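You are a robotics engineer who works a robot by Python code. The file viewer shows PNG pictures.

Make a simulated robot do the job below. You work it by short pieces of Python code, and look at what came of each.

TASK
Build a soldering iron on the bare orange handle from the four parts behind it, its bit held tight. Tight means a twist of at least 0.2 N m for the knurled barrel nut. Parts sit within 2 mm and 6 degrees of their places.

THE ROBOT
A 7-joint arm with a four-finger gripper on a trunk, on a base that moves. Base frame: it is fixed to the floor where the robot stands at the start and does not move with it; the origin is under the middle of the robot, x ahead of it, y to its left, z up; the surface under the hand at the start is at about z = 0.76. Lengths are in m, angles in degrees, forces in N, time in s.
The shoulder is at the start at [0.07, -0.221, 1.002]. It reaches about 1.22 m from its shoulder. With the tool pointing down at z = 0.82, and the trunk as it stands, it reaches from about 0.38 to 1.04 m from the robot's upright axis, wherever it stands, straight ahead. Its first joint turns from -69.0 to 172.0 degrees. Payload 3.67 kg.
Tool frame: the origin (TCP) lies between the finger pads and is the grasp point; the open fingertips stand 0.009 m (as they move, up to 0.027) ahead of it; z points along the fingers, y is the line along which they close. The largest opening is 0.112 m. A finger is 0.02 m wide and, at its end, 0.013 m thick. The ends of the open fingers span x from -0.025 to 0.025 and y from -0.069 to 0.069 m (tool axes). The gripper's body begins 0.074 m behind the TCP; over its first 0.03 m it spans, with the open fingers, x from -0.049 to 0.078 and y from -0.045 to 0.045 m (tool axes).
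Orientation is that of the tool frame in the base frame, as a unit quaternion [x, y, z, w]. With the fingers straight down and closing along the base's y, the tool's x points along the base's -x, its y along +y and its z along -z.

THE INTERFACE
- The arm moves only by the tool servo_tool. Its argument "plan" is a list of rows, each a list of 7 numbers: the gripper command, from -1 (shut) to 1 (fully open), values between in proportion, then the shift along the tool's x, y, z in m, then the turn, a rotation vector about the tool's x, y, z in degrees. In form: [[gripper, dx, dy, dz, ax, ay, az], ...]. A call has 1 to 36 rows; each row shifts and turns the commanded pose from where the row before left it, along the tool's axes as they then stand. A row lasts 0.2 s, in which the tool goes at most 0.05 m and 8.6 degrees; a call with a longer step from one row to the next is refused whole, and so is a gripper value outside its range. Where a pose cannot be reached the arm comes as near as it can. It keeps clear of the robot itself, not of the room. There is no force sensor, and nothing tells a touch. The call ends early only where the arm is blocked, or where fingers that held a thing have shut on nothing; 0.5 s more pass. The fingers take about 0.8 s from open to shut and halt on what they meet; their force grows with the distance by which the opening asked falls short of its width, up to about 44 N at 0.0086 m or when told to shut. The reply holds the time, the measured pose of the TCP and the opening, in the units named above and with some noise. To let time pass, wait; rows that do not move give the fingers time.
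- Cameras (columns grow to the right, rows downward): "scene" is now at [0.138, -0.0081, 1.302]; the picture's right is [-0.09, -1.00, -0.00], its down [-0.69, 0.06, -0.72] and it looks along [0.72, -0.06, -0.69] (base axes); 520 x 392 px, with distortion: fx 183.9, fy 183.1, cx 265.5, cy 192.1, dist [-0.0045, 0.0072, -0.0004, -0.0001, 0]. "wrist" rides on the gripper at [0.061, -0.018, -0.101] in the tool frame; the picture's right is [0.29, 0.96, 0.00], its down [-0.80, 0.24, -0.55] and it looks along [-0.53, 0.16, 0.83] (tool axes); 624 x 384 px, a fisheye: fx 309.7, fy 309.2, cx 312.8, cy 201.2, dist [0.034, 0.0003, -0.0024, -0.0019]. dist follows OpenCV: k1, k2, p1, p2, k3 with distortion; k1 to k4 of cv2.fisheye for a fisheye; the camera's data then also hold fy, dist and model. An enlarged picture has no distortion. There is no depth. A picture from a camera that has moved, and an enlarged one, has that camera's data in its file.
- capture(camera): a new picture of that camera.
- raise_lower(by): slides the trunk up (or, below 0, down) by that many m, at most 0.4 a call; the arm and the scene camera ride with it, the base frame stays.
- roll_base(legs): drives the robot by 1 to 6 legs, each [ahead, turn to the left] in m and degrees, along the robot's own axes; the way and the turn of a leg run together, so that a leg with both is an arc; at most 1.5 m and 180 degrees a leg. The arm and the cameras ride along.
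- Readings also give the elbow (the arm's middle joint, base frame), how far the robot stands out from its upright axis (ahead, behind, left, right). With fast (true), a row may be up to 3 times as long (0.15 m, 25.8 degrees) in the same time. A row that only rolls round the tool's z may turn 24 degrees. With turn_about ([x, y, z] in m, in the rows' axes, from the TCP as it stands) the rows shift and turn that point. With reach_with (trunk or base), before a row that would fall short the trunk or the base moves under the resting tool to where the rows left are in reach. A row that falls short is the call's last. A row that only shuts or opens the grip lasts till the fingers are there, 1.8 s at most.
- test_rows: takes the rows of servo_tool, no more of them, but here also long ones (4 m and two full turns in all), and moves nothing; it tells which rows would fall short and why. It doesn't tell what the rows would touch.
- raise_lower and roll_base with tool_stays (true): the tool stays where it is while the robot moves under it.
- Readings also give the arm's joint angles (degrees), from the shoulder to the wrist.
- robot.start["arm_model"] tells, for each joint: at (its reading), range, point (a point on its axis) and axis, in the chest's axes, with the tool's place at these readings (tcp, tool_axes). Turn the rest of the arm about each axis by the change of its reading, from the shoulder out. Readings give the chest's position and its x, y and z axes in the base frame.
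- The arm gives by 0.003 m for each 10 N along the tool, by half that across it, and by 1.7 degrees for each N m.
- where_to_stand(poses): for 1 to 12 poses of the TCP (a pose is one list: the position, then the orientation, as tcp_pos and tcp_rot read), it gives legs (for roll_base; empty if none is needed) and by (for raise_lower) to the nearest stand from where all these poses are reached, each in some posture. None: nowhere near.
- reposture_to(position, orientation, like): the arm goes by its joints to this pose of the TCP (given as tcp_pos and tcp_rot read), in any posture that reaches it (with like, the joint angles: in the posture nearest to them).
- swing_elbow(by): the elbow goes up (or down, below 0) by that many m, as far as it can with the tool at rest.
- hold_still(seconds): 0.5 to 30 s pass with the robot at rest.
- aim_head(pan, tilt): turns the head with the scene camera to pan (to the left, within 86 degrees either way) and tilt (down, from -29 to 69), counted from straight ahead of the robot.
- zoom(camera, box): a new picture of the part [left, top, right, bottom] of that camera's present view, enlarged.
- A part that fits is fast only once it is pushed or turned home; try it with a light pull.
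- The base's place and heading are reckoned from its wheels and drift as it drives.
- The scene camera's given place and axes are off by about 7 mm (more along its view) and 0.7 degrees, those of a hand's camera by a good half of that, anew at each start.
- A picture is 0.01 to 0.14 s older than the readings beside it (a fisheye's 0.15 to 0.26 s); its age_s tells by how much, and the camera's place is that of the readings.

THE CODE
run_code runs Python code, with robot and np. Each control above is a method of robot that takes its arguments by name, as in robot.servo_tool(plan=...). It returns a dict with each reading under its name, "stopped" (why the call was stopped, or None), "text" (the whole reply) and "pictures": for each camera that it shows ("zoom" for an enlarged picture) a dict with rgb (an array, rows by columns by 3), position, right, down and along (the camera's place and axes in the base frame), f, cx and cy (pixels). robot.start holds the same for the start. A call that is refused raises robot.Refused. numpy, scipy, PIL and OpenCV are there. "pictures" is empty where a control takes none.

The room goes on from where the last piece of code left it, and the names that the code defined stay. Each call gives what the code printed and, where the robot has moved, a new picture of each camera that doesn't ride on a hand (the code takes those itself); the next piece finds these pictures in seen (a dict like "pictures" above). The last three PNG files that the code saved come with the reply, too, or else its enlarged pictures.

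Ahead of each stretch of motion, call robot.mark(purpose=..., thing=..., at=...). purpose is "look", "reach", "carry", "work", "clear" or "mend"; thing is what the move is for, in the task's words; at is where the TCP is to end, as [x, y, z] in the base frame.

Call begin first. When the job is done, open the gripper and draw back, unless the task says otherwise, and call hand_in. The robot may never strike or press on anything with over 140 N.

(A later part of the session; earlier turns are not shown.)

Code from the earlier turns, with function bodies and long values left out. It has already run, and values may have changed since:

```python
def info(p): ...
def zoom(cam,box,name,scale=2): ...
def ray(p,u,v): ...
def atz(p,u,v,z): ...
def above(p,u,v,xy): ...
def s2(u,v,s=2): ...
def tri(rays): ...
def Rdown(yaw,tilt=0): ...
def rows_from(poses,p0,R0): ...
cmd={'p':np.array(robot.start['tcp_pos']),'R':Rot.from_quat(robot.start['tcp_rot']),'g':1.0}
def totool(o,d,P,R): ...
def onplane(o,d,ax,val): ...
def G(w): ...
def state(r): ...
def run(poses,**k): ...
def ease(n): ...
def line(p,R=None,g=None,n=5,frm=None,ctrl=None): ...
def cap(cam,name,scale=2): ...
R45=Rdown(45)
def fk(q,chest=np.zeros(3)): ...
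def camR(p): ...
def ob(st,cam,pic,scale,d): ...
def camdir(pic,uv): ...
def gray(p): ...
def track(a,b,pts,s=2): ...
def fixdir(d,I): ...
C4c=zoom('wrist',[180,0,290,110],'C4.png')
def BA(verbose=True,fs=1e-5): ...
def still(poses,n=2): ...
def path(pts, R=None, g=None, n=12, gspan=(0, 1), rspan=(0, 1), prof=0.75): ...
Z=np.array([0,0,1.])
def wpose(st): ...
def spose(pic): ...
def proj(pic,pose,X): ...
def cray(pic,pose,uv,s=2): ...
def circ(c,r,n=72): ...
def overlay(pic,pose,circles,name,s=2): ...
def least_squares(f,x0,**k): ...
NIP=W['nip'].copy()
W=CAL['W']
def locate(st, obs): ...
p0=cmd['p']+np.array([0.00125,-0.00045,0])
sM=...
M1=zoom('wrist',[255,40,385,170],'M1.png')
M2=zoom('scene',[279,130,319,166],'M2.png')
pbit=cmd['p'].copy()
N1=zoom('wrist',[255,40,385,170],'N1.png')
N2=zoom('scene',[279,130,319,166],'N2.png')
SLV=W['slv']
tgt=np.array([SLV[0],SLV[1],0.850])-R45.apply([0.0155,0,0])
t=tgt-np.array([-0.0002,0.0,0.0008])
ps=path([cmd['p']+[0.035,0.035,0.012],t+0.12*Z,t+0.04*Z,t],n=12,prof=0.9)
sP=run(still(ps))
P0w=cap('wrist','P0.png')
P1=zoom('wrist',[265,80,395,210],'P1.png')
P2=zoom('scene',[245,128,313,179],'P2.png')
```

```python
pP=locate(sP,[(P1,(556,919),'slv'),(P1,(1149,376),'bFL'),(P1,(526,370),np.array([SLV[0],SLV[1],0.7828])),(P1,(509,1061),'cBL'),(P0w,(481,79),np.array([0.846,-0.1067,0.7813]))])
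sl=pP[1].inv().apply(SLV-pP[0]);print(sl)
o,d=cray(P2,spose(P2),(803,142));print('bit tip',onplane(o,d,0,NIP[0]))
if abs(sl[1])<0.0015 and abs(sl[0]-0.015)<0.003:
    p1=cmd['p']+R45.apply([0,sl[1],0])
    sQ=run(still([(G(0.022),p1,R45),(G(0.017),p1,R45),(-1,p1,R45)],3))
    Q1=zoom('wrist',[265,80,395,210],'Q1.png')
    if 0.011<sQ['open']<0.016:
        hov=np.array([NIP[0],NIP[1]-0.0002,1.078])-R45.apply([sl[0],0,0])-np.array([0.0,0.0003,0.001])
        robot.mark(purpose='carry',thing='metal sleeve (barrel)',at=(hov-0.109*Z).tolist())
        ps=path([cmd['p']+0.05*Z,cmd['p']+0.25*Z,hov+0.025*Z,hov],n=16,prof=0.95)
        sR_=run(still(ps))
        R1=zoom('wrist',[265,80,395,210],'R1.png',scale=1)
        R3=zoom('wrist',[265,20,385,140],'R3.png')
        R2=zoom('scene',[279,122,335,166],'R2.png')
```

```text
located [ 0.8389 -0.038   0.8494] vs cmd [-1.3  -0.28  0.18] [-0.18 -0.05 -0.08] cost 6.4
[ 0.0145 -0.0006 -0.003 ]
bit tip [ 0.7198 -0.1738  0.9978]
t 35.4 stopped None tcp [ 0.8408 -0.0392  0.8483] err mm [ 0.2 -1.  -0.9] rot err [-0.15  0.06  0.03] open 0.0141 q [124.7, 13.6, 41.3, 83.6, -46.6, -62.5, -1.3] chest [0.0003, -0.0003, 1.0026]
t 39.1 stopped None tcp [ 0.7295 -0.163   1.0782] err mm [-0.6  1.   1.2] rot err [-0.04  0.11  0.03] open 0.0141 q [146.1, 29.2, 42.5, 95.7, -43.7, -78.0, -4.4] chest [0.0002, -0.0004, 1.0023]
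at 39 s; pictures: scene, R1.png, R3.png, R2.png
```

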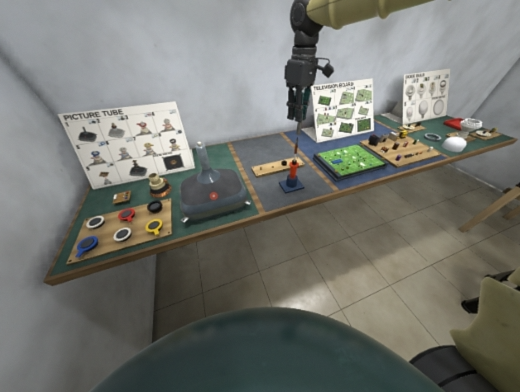

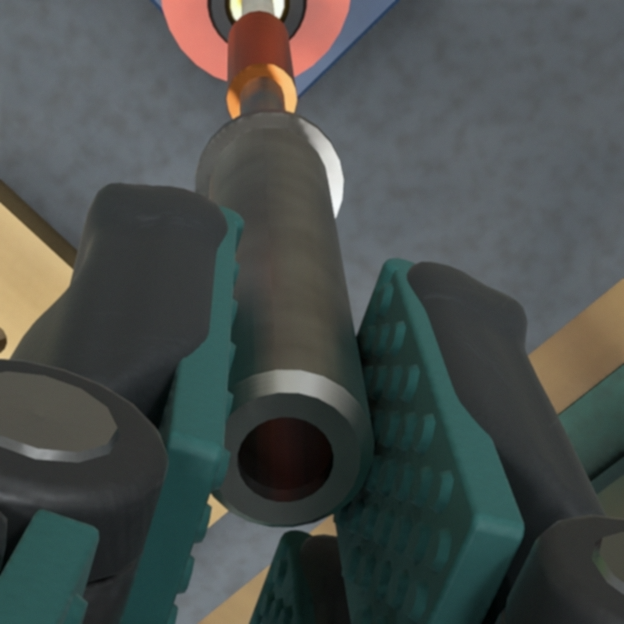

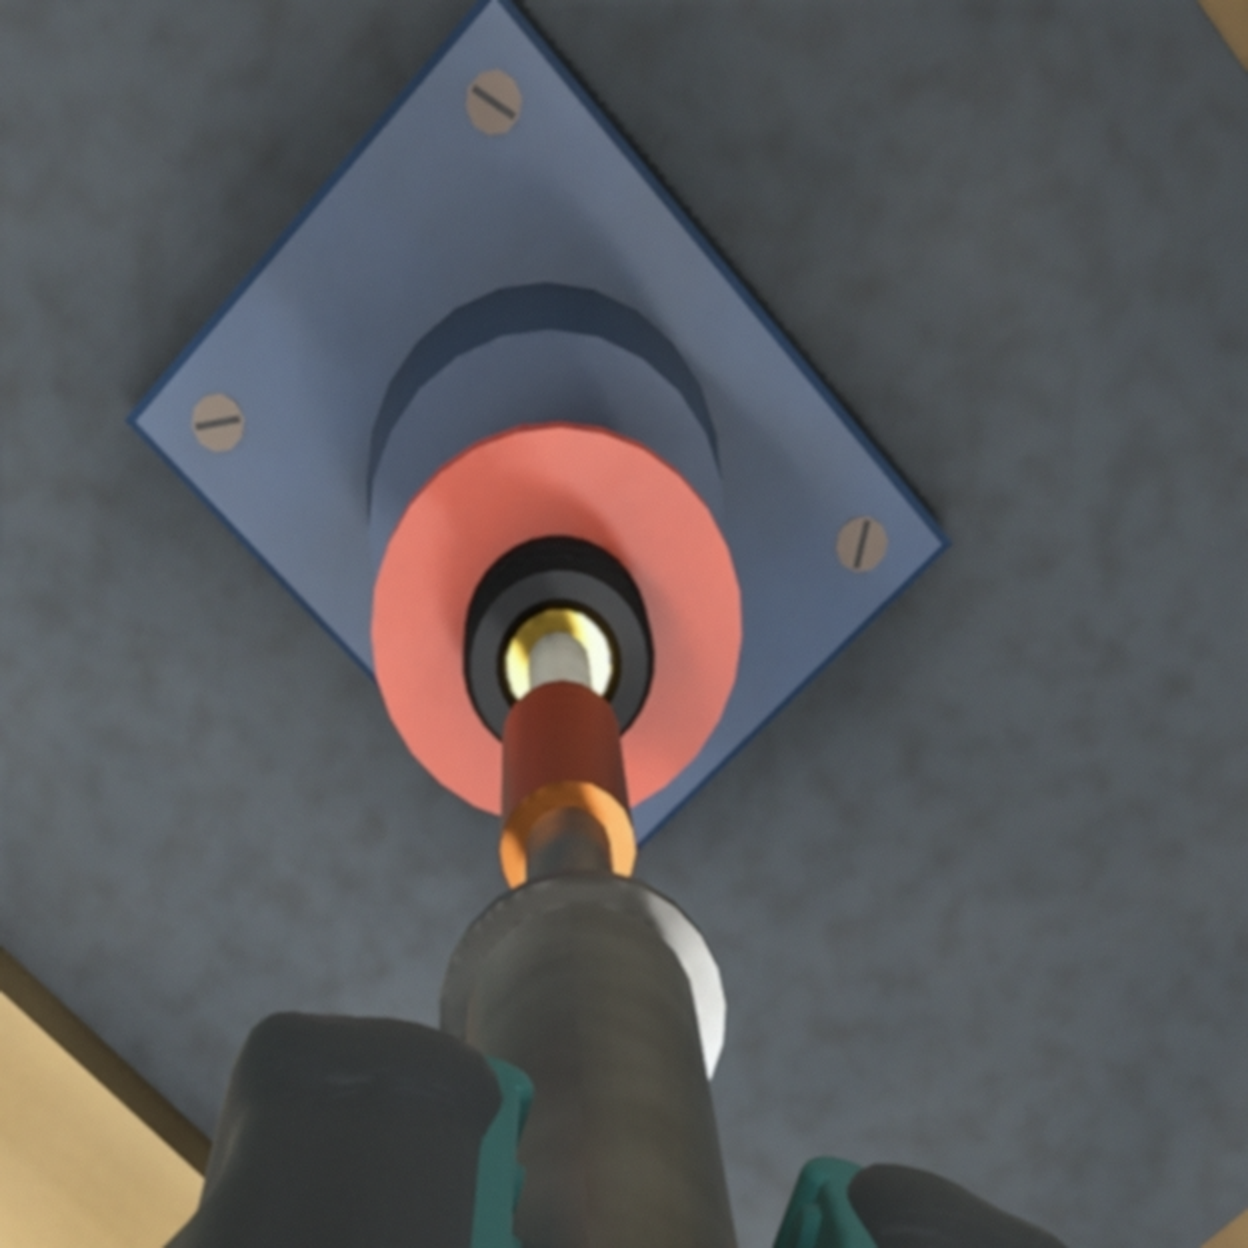

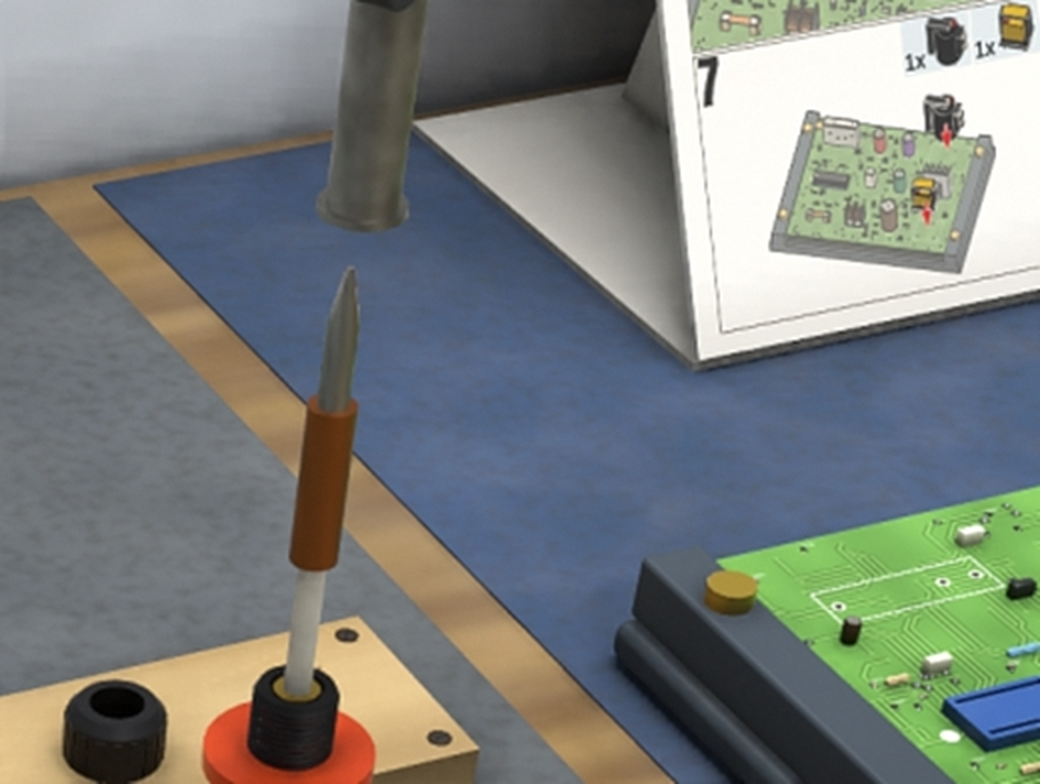

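```python
pR=locate(sR_,[(R3,(218,423),'sBR'),(R3,(862,544),'sFL'),(R3,(494,102),'sFR'),(R3,(559,664),'nip')])
def spose2(pic,refs):
    # scene pose, nudged so that the fixed screws land where they are seen
    C,M=spose(pic)
    e=np.mean([M.inv().apply(W[n]-C)/np.linalg.norm(W[n]-C)-camdir(pic,s2(*uv)) for n,uv in refs],axis=0)
    return C+M.apply(e)*np.linalg.norm(W[refs[0][0]]-C),M
sp=spose2(R2,[('bFR',(439,737)),('bBR',(347,635))]);print(sp[0]-spose(R2)[0])
sh,e=tri([cray(R3,wpose(pR),(568,850)),cray(R2,sp,(333,405))]);print('shoulder',sh,e)
fl,e=tri([cray(R3,wpose(pR),(583,1016)),cray(R2,sp,(363,207))]);print('flange',fl,e,pR[1].inv().apply(fl-pR[0]))
o,d=cray(R1,wpose(pR),(286,460),1);top=onplane(o,d,2,fl[2]+0.0695);print('top',top)
print('plug',tri([cray(R3,wpose(pR),(559,664)),cray(R2,sp,(296,689))]))
print('tip',onplane(*cray(R2,sp,(351,268)),0,sh[0]))
cs=[(sh,0.005),(sh-0.036*Z,0.005),(fl,0.009),(NIP,0.005)]
overlay(R3,wpose(pR),cs,'o1.png');overlay(R2,sp,cs,'o2.png')
print(sh-fl)
```

```text
located [ 0.7305 -0.1639  1.0776] vs cmd [0.41 0.18 0.63] [-0.1   0.12  0.03] cost 2.2
[0. 0. 0.]
shoulder [ 0.7202 -0.1738  0.9678] [0.0002, 0.0002]
flange [ 0.7197 -0.1745  1.0109] [0.0003, 0.0003] [0.0149 0.0001 0.0668]
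top [ 0.7203 -0.1741  1.0804]
plug (array([ 0.7197, -0.1738,  0.8989]), [0.0, 0.0])
tip [ 0.7202 -0.174   0.9978]
[ 0.0005  0.0006 -0.0432]
at 39 s; pictures: o1.png, o2.png
```

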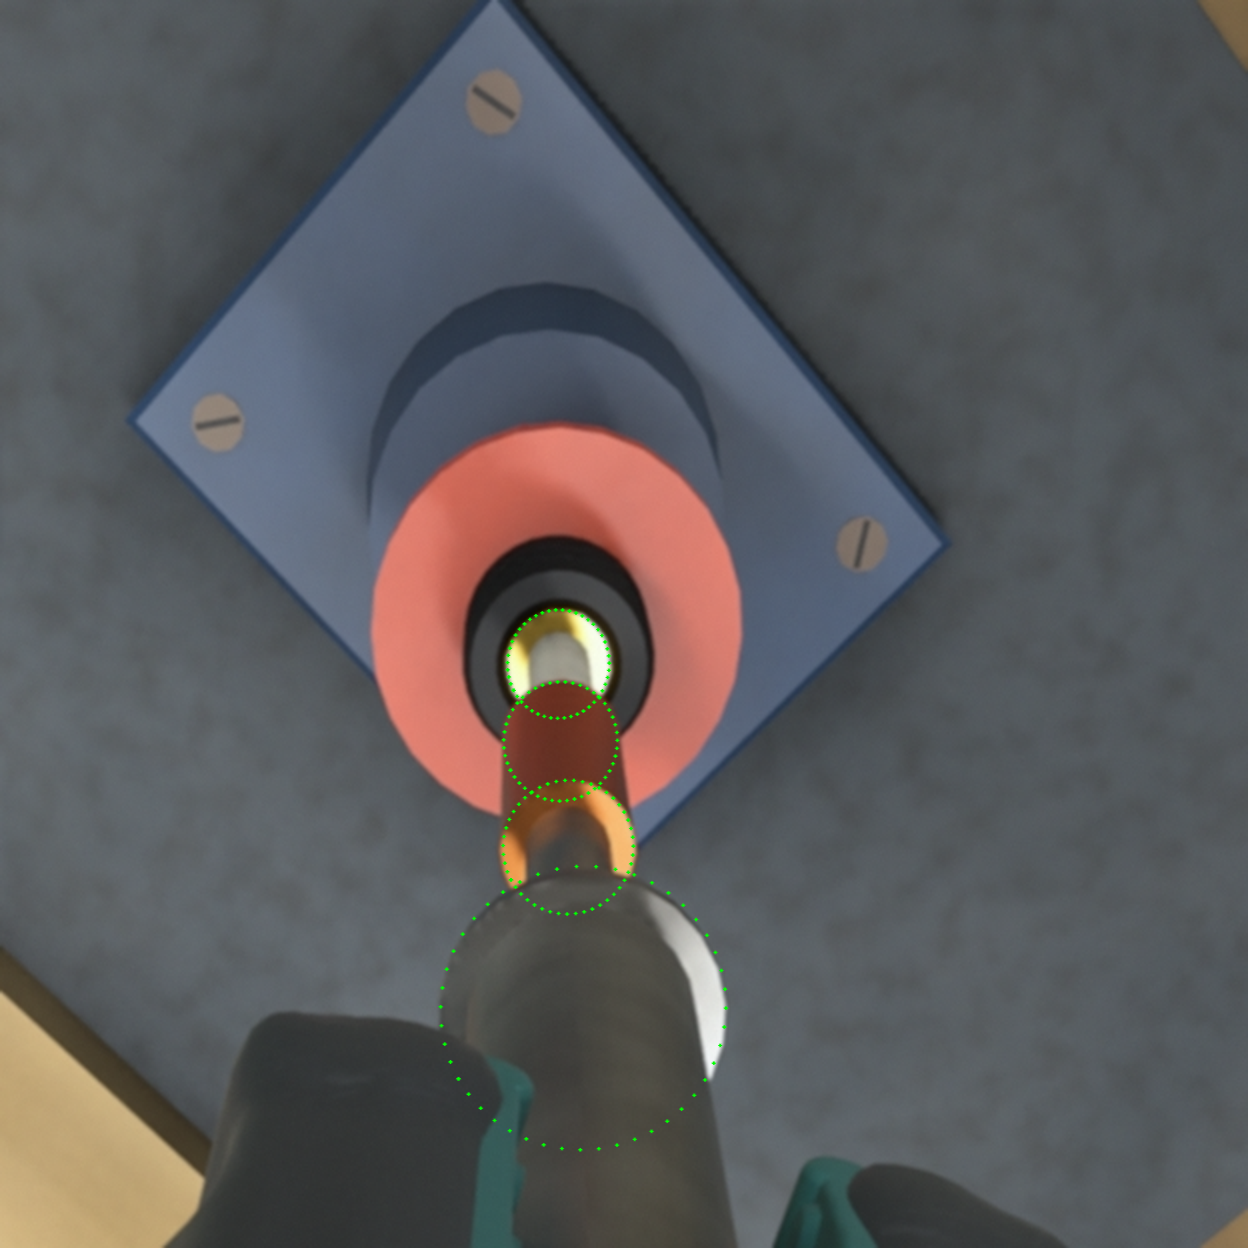

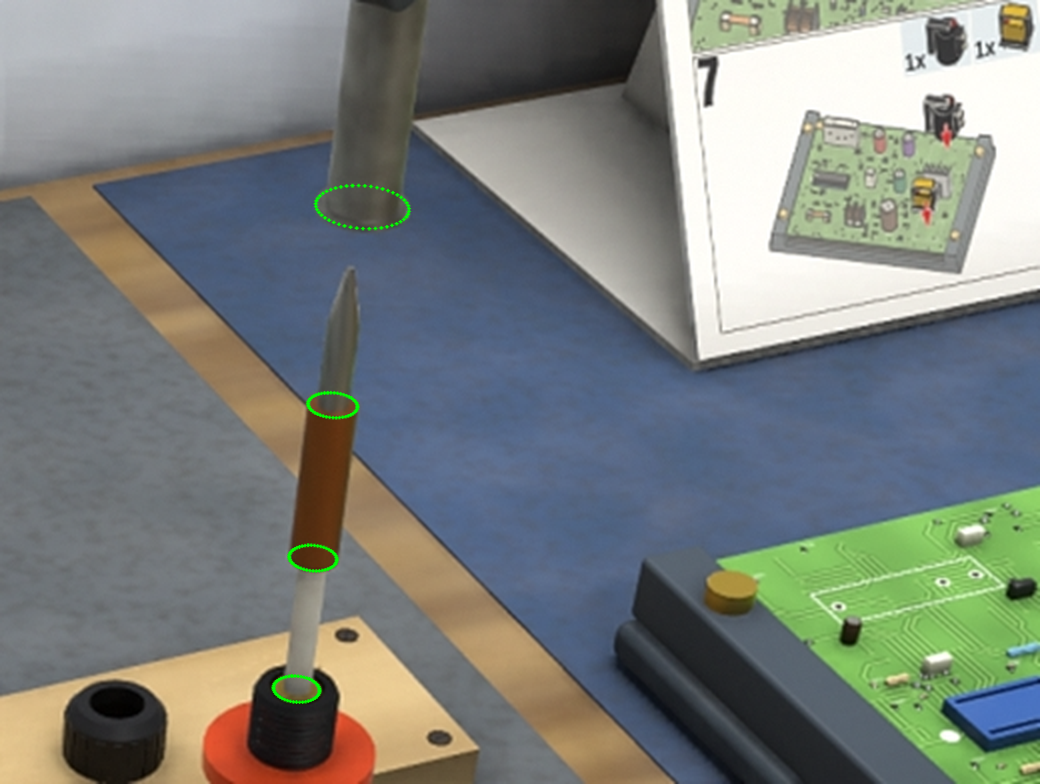

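```python
p0=cmd['p']+np.array([0.0005,0.0004,0])
sS=run([(-1,p0-h*Z,R45) for h in (0.005,0.016,0.028,0.037,0.042,0.0465)])
if (sS['p']-cmd['p'])[2]<0.003:
    sS=run(still([(-1,p0-h*Z,R45) for h in (0.053,0.064,0.076,0.087,0.096,0.103,0.108,0.110)]))
S1=zoom('wrist',[265,80,395,210],'S1.png',scale=1)
S3=zoom('wrist',[255,40,385,170],'S3.png')
S2=zoom('scene',[277,145,313,172],'S2.png')
```

```text
t 40.8 stopped None tcp [ 0.7297 -0.1641  1.0321] err mm [-0.9 -0.5  1.6] rot err [-0.04  0.11  0.03] open 0.0141 q [144.2, 29.5, 41.3, 98.5, -45.7, -73.9, -3.1] chest [0.0001, -0.0004, 1.0023]
t 42.8 stopped None tcp [ 0.7304 -0.1643  0.9683] err mm [-0.2 -0.7  1.3] rot err [-0.15  0.06  0.03] open 0.0141 q [141.2, 29.6, 39.5, 101.8, -48.6, -68.2, -1.2] chest [0.0008, -0.0004, 1.0031]
at 43 s; pictures: scene, S1.png, S3.png, S2.png
```

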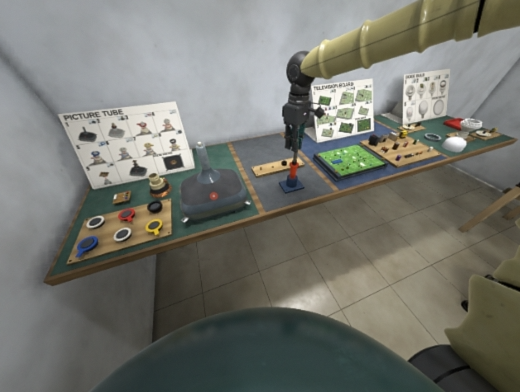

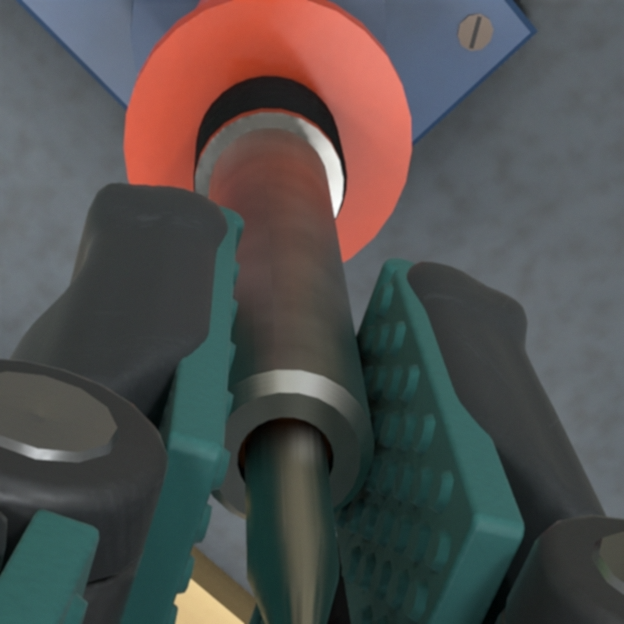

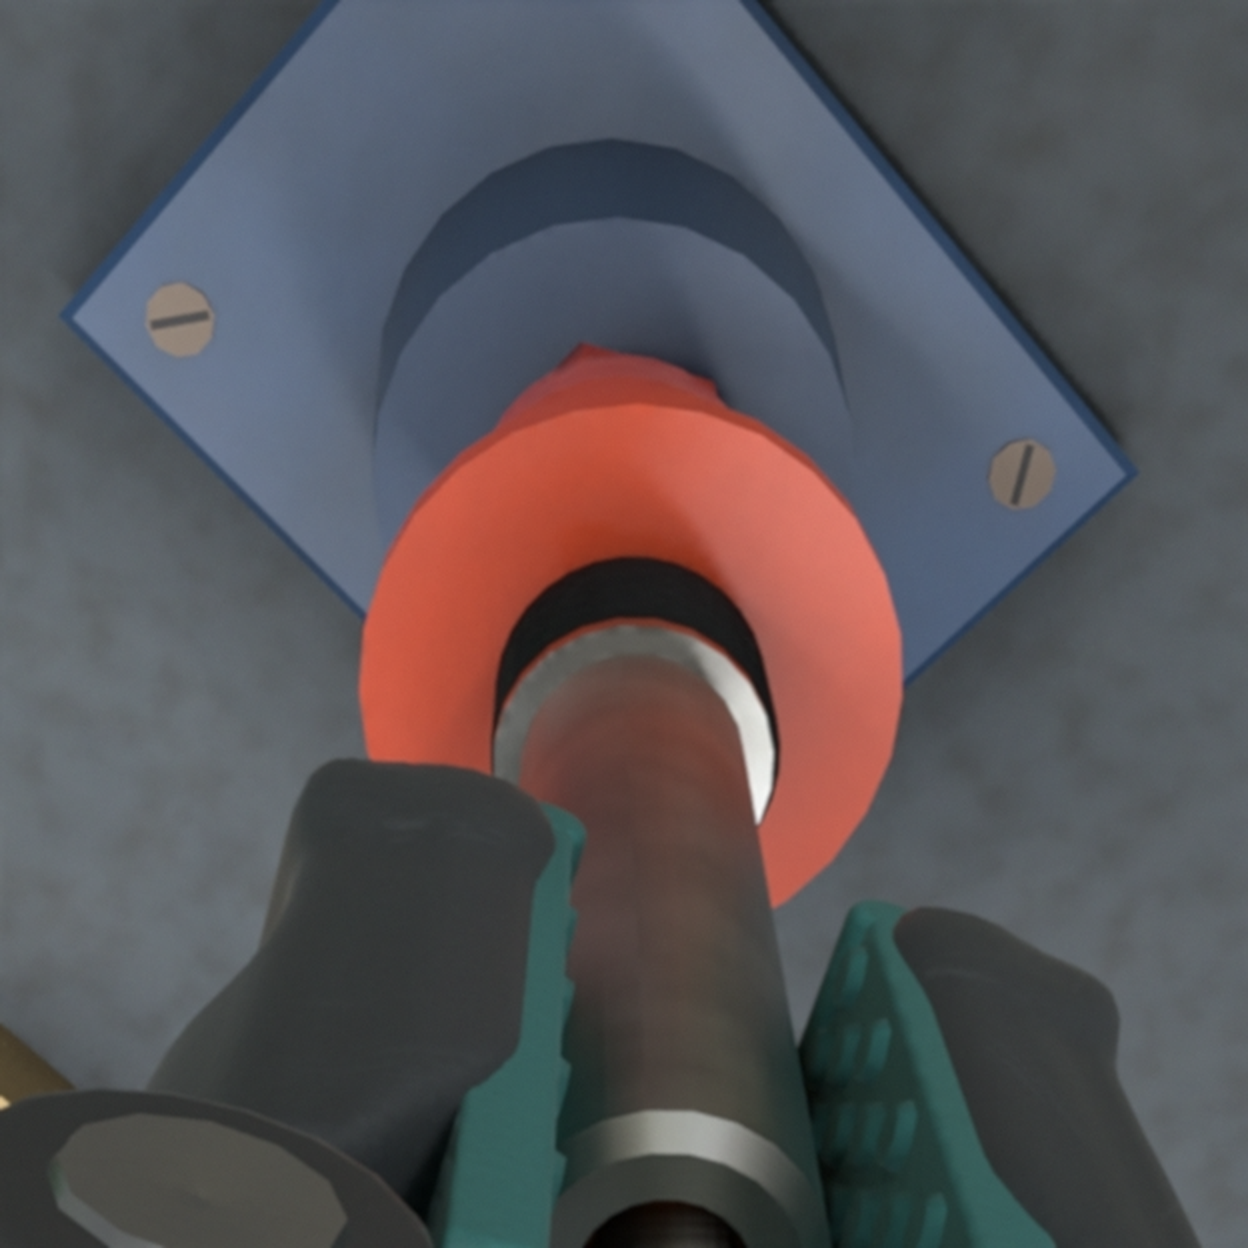

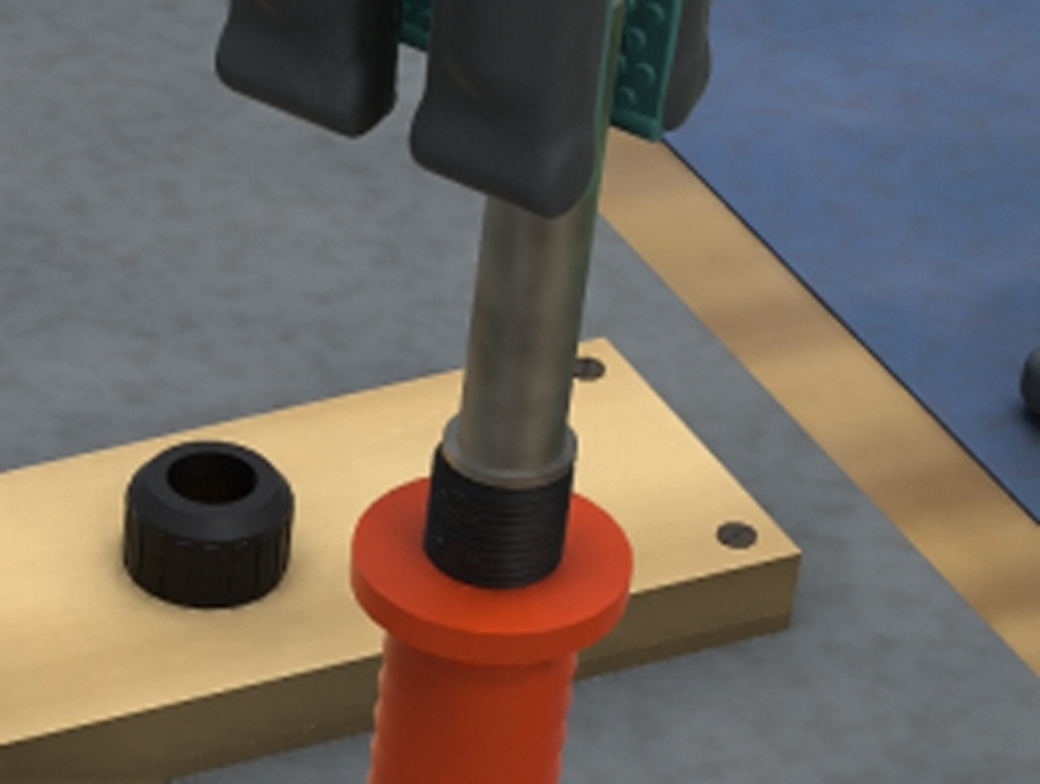

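```python
TH=-35
NUT=W['nut'].copy(); BZ=0.7813
def boxdist(P,lo,hi): return np.linalg.norm(np.maximum(0,np.maximum(np.array(lo)-P,P-np.array(hi))),axis=1)
iron=np.array([[NIP[0],NIP[1],z] for z in np.arange(0.80,0.9985,0.002)]); irr=np.where(iron[:,2]<0.884,0.019,np.where(iron[:,2]<0.901,0.0095,np.where(iron[:,2]<0.971,0.007,0.0035)))
def clear(ps):
    out=[]
    for g,p,R in ps:
        w=(g+1)*0.028;P=R.inv().apply(iron-p)
        b=[([-.049,-.045,-.27],[.049,.045,-.074]),([.03,-.045,-.15],[.09,.005,-.085]),([-.027,w,-.074],[.027,w+.025,.027]),([-.027,-w-.025,-.074],[.027,-w,.027])]
        out.append([float((boxdist(P,*q)-irr).min()) for q in b])
    return np.round(np.array(out)*1e3)
dn=Rdown(0,TH).inv().apply([0,0,-1]); hz=Rdown(0,TH).inv().apply([-1,0,0]); print(dn,hz)
corner=np.array([0.0254,0,0.020])
NB=corner+0.002*dn-0.002*hz   # nut's bottom centre in the tool frame
def at(nb,yaw,NBt=None): R=Rdown(yaw,TH); return np.array(nb)-R.apply(NB if NBt is None else NBt),R
nb0=np.array([NUT[0],NUT[1],BZ])
seq=[(0,cmd['p']+[0.06,0.03,0.01],R45),(0,*at(nb0+0.04*Z,90)),(0,*at(nb0,90)),(0,*at(nb0+0.2*Z,140))]
for y0 in (200,185):
    s=seq+[(0,*at([NIP[0],NIP[1],1.01],y0)),(0,*at([NIP[0],NIP[1],0.895],y0))]+[(0,*at([NIP[0],NIP[1],0.89],y)) for y in range(y0-15,-150,-15)]
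    print(y0,len(s),robot.test_rows(plan=rows_from(s,cmd['p'],cmd['R']))['text'])
nt=NUT
overlay(C4c,wpose('C'),[(nt,0.0074),(nt-0.003*Z,0.0074),(nt-0.007*Z,0.0074),(nt-0.0173*Z,0.0098),(nt-0.004*Z,0.013),(nt-0.0173*Z,0.013)],'o1.png')
U=zoom('scene',[270,85,330,130],'U.png')
```

```text
[0.5736 0.     0.8192] [ 0.8192  0.     -0.5736]
200 29 would fall short: row 21 (row 21: the arm would meet the robot's body; short by 0.002 m and 12.0 degrees; another posture of the arm reaches the last pose; with reach_with the robot looks for a place from which the rows are in reach)
185 28 would fall short: row 20 (row 20: the arm would meet the robot's body; short by 0.001 m and 8.0 degrees; another posture of the arm reaches the last pose; with reach_with the robot looks for a place from which the rows are in reach)
at 43 s; pictures: scene, o1.png, U.png
```

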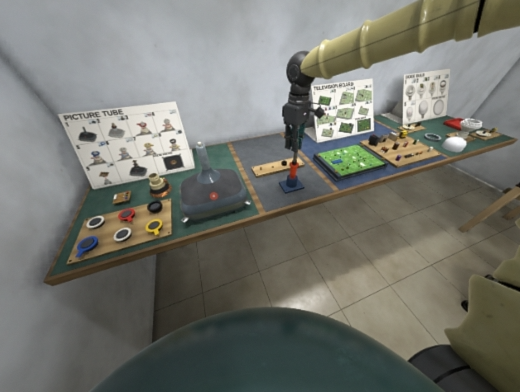

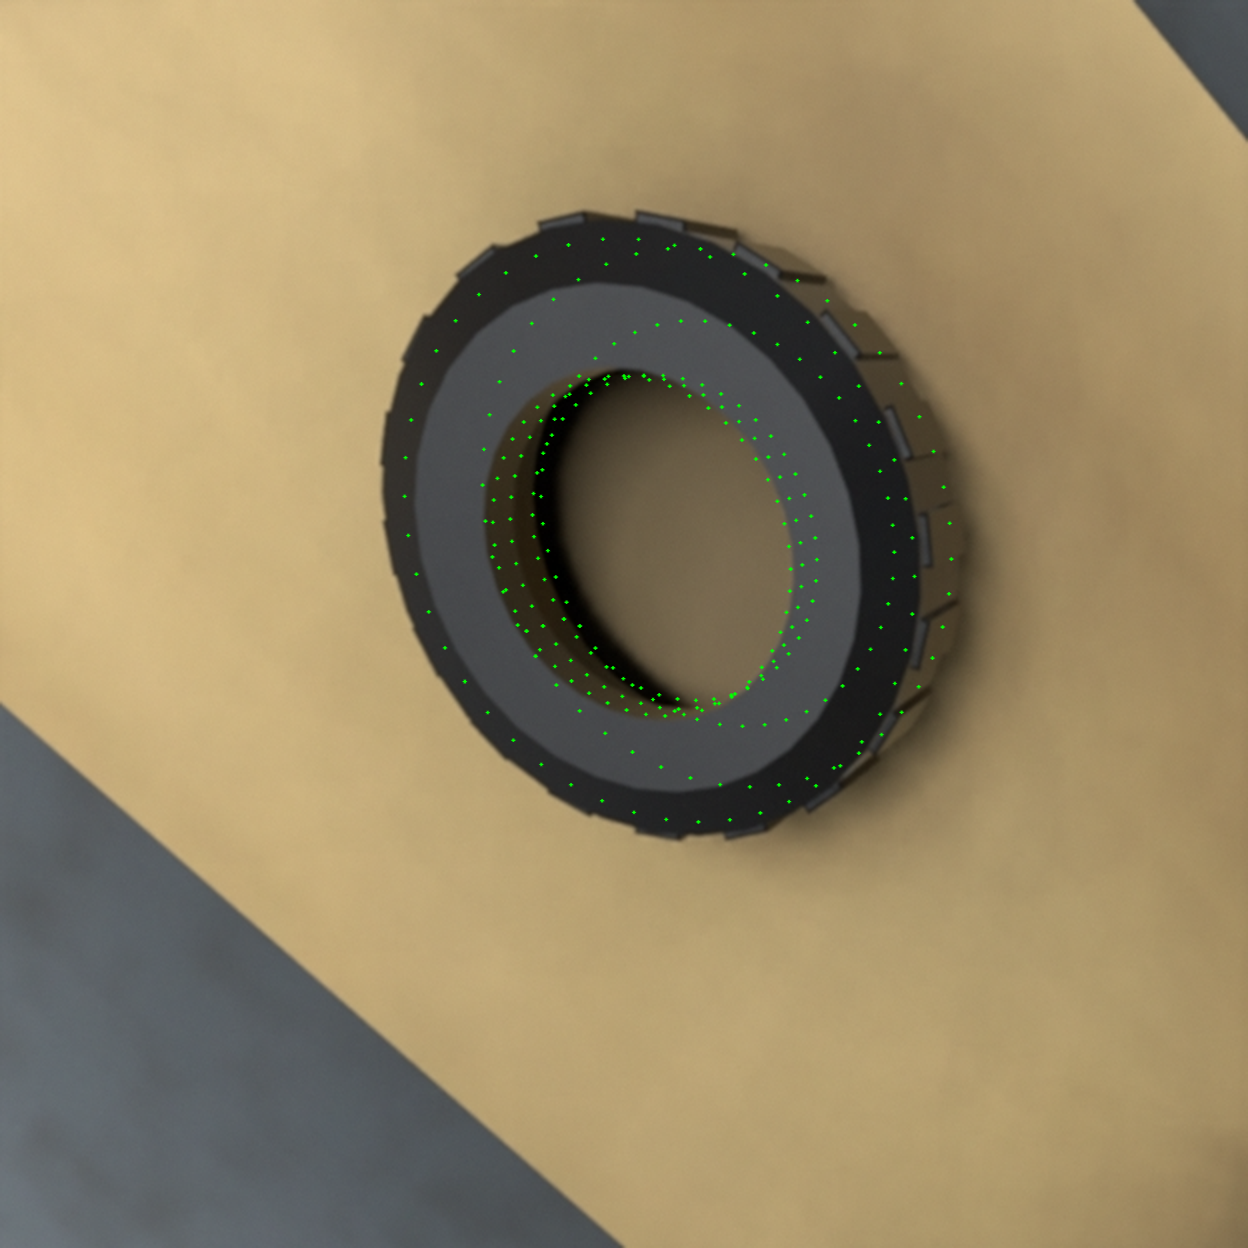

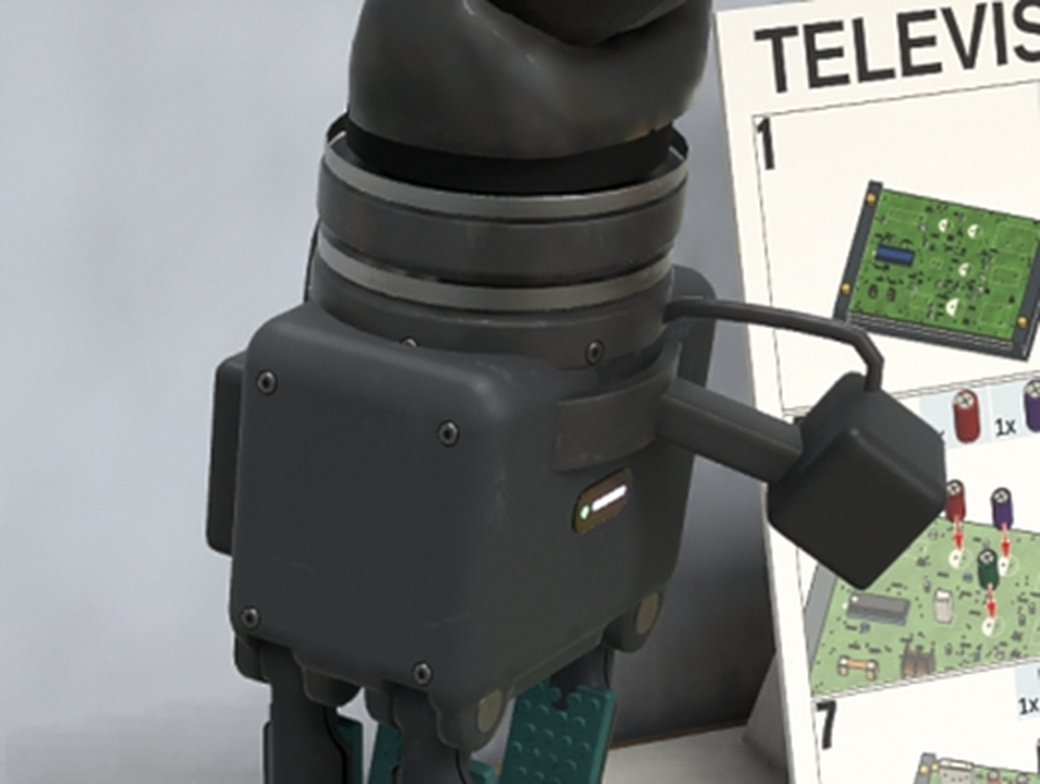

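```python
pslv=cmd['p'].copy()
pn,Rn=at(nb0+0.025*Z,100)
g_save=cmd['g'];cmd['g']=G(0.036)
ps_n=path([cmd['p']+[0.045,0.045,0.004],[0.875,-0.13,0.95],pn+0.05*Z,pn],Rn,G(0.046),n=16,rspan=(0.1,0.97),prof=0.5)
cmd['g']=g_save
print(np.c_[np.array([q[1] for q in ps_n]),clear(ps_n)])
rw=np.array(rows_from(ps_n,cmd['p'],cmd['R']));print(np.linalg.norm(rw[:,1:4],axis=1).max(),np.linalg.norm(rw[:,4:],axis=1).max())
print(robot.test_rows(plan=rw.tolist())['text'])
```

```text
[[  0.7373  -0.1572   0.9675  40.      51.      11.      12.    ]
 [  0.7463  -0.1496   0.968   40.      51.      12.      15.    ]
 [  0.7578  -0.1413   0.9681  40.      51.      19.      26.    ]
 [  0.7719  -0.1335   0.9677  39.      49.      30.      43.    ]
 [  0.7886  -0.1272   0.9663  39.      50.      43.      63.    ]
 [  0.8074  -0.1239   0.9638  40.      59.      51.      85.    ]
 [  0.8273  -0.1246   0.9601  48.      78.      60.     107.    ]
 [  0.8469  -0.1277   0.9539  65.     102.      73.     125.    ]
 [  0.8631  -0.1332   0.9425  84.     125.      85.     141.    ]
 [  0.8684  -0.1412   0.9251  94.     135.      83.     147.    ]
 [  0.8649  -0.1483   0.9075  94.     137.      78.     145.    ]
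 [  0.8625  -0.1528   0.8903  94.     140.      75.     144.    ]
 [  0.8611  -0.1553   0.8744  93.     140.      75.     144.    ]
 [  0.8604  -0.1566   0.8604  91.     139.      74.     145.    ]
 [  0.8601  -0.1572   0.8486  90.     140.      74.     145.    ]
 [  0.86    -0.1573   0.8393  86.     140.      74.     145.    ]]
0.02072616114672954 5.928174928403612
every row is in reach
at 43 s; pictures: scene
```

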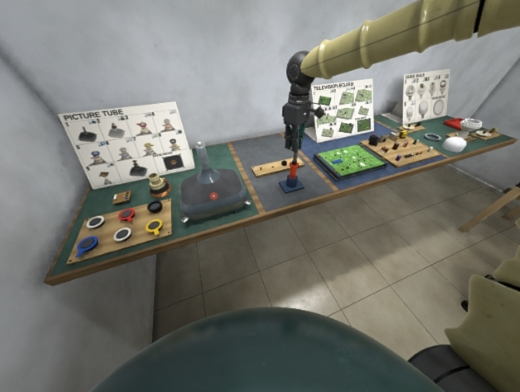

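```python
robot.mark(purpose='work',thing='metal sleeve (barrel)',at=pslv.tolist())
sT=run([(-1,pslv-0.002*Z,R45),(-1,pslv-0.004*Z,R45),(-1,pslv-0.004*Z,R45)])
T3=zoom('wrist',[255,40,385,170],'T3.png')
print(track(S3,T3,[(180,320),(1022,474),(636,560),(636,625)]))
assert (sT['p']-cmd['p'])[2]>0.002
robot.mark(purpose='clear',thing='metal sleeve (barrel)',at=pslv.tolist())
run([(-1,pslv-0.0005*Z,R45),(G(0.036),pslv-0.0005*Z,R45)])
robot.mark(purpose='reach',thing='knurled barrel nut',at=at(nb0,100)[0].tolist())
sV=run(still(ps_n,3))
V0=cap('wrist','V0.png')
V1=zoom('wrist',[255,40,385,170],'V1.png')
V2=zoom('scene',[255,132,319,180],'V2.png')
```

```text
t 43.6 stopped None tcp [ 0.7315 -0.1639  0.9676] err mm [ 0.9 -0.3  4.6] rot err [-0.26  0.02  0.03] open 0.0141 q [141.1, 29.4, 39.4, 101.7, -48.7, -68.2, -1.2] chest [0.0004, -0.0003, 1.0032]
[[ 1.4648 -0.0893]
 [ 2.5911 -0.4487]
 [ 3.2878 -0.2168]
 [ 1.4948  0.6319]]
t 44.3 stopped None tcp [ 0.7317 -0.1644  0.9673] err mm [ 1.1 -0.8  0.8] rot err [-0.19  0.17  0.03] open 0.0357 q [141.2, 29.5, 39.3, 101.7, -48.6, -68.1, -1.3] chest [0.0008, -0.0004, 1.003]
t 48.2 stopped None tcp [ 0.8591 -0.1579  0.8405] err mm [-0.9 -0.6  1.2] rot err [-0.12 -0.21 -0.19] open 0.0446 q [107.6, 39.5, 63.2, 80.0, -39.3, -65.3, -75.6] chest [0.0003, -0.0001, 1.0019]
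at 48 s; pictures: scene, V0.png, V1.png, V2.png
```

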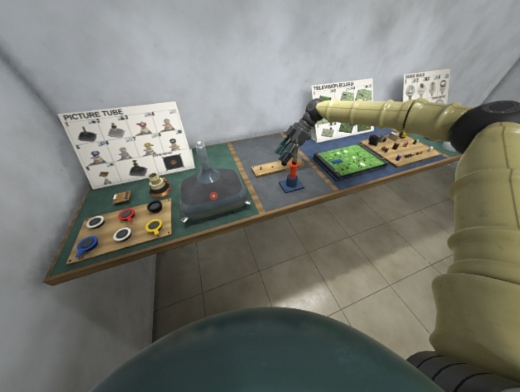

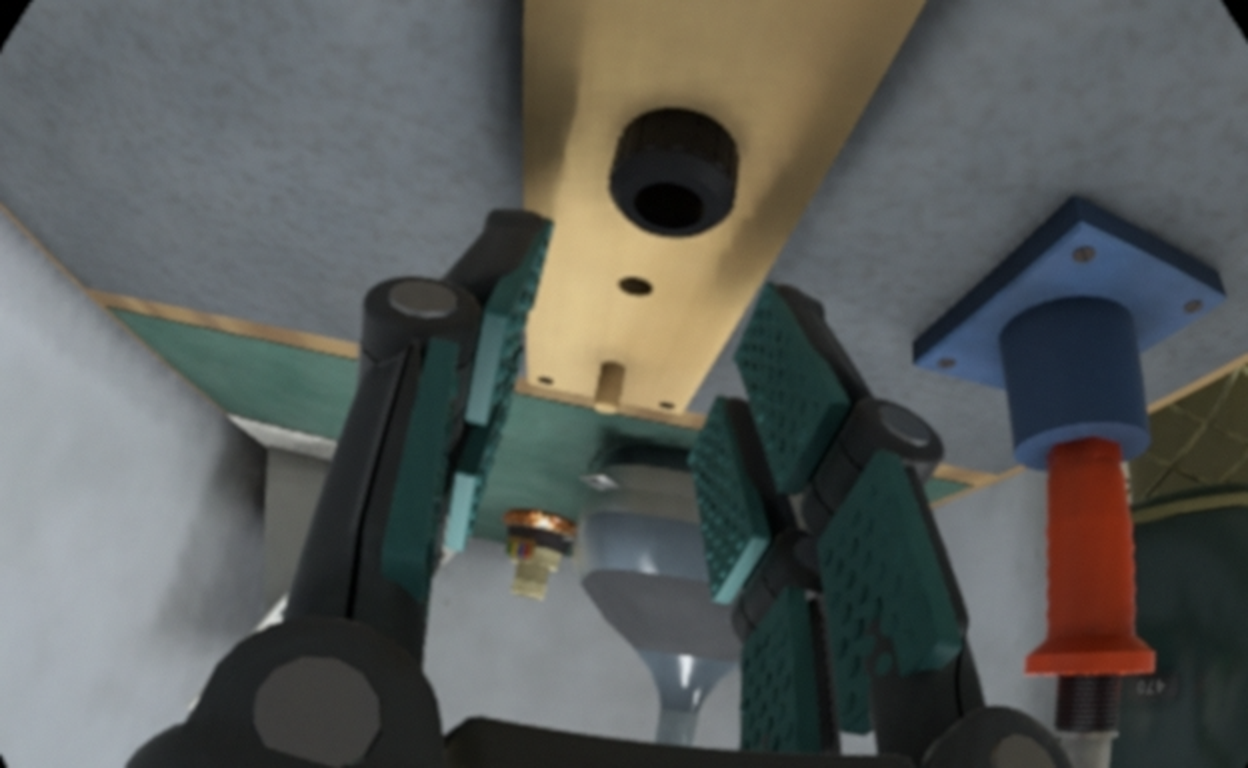

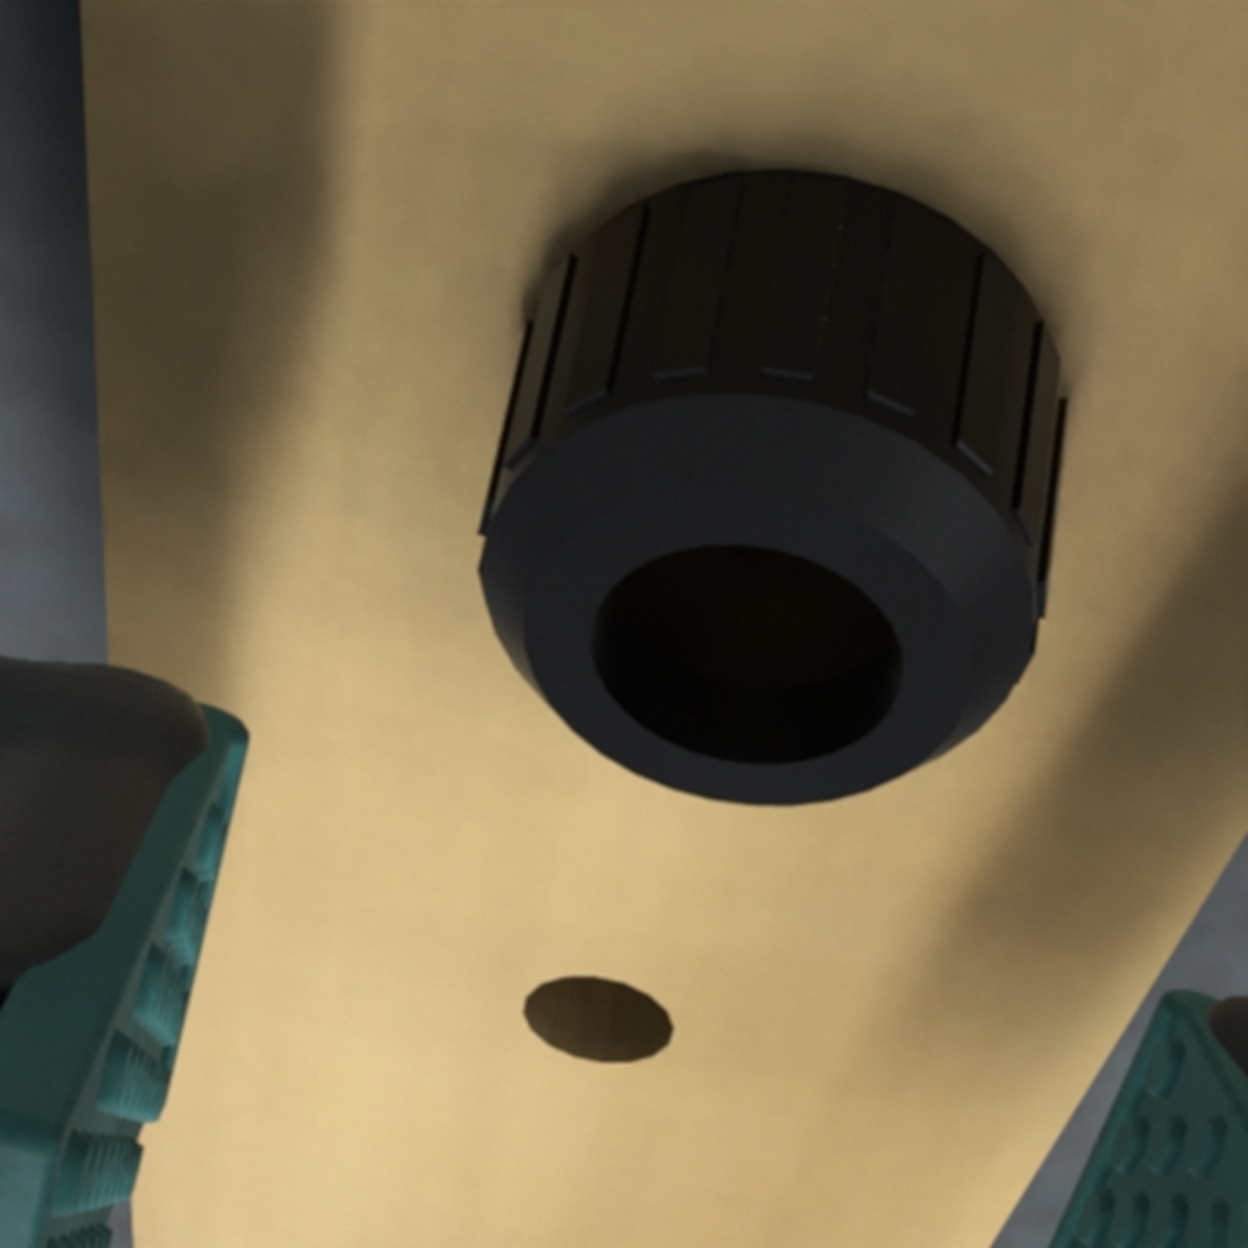

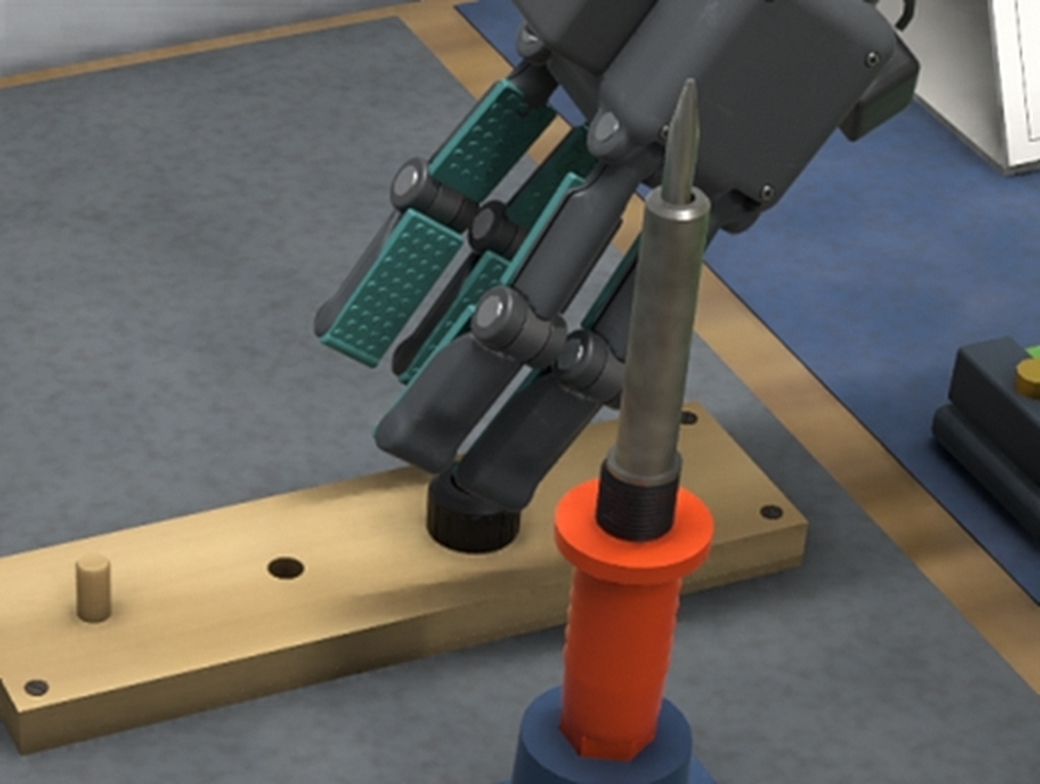

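```python
V3=zoom('wrist',[250,125,360,235],'V3.png')
V4=zoom('wrist',[455,95,615,215],'V4.png')
V5=zoom('wrist',[490,284,600,384],'V5.png')
```

```text
at 48 s; pictures: V3.png, V4.png, V5.png
```

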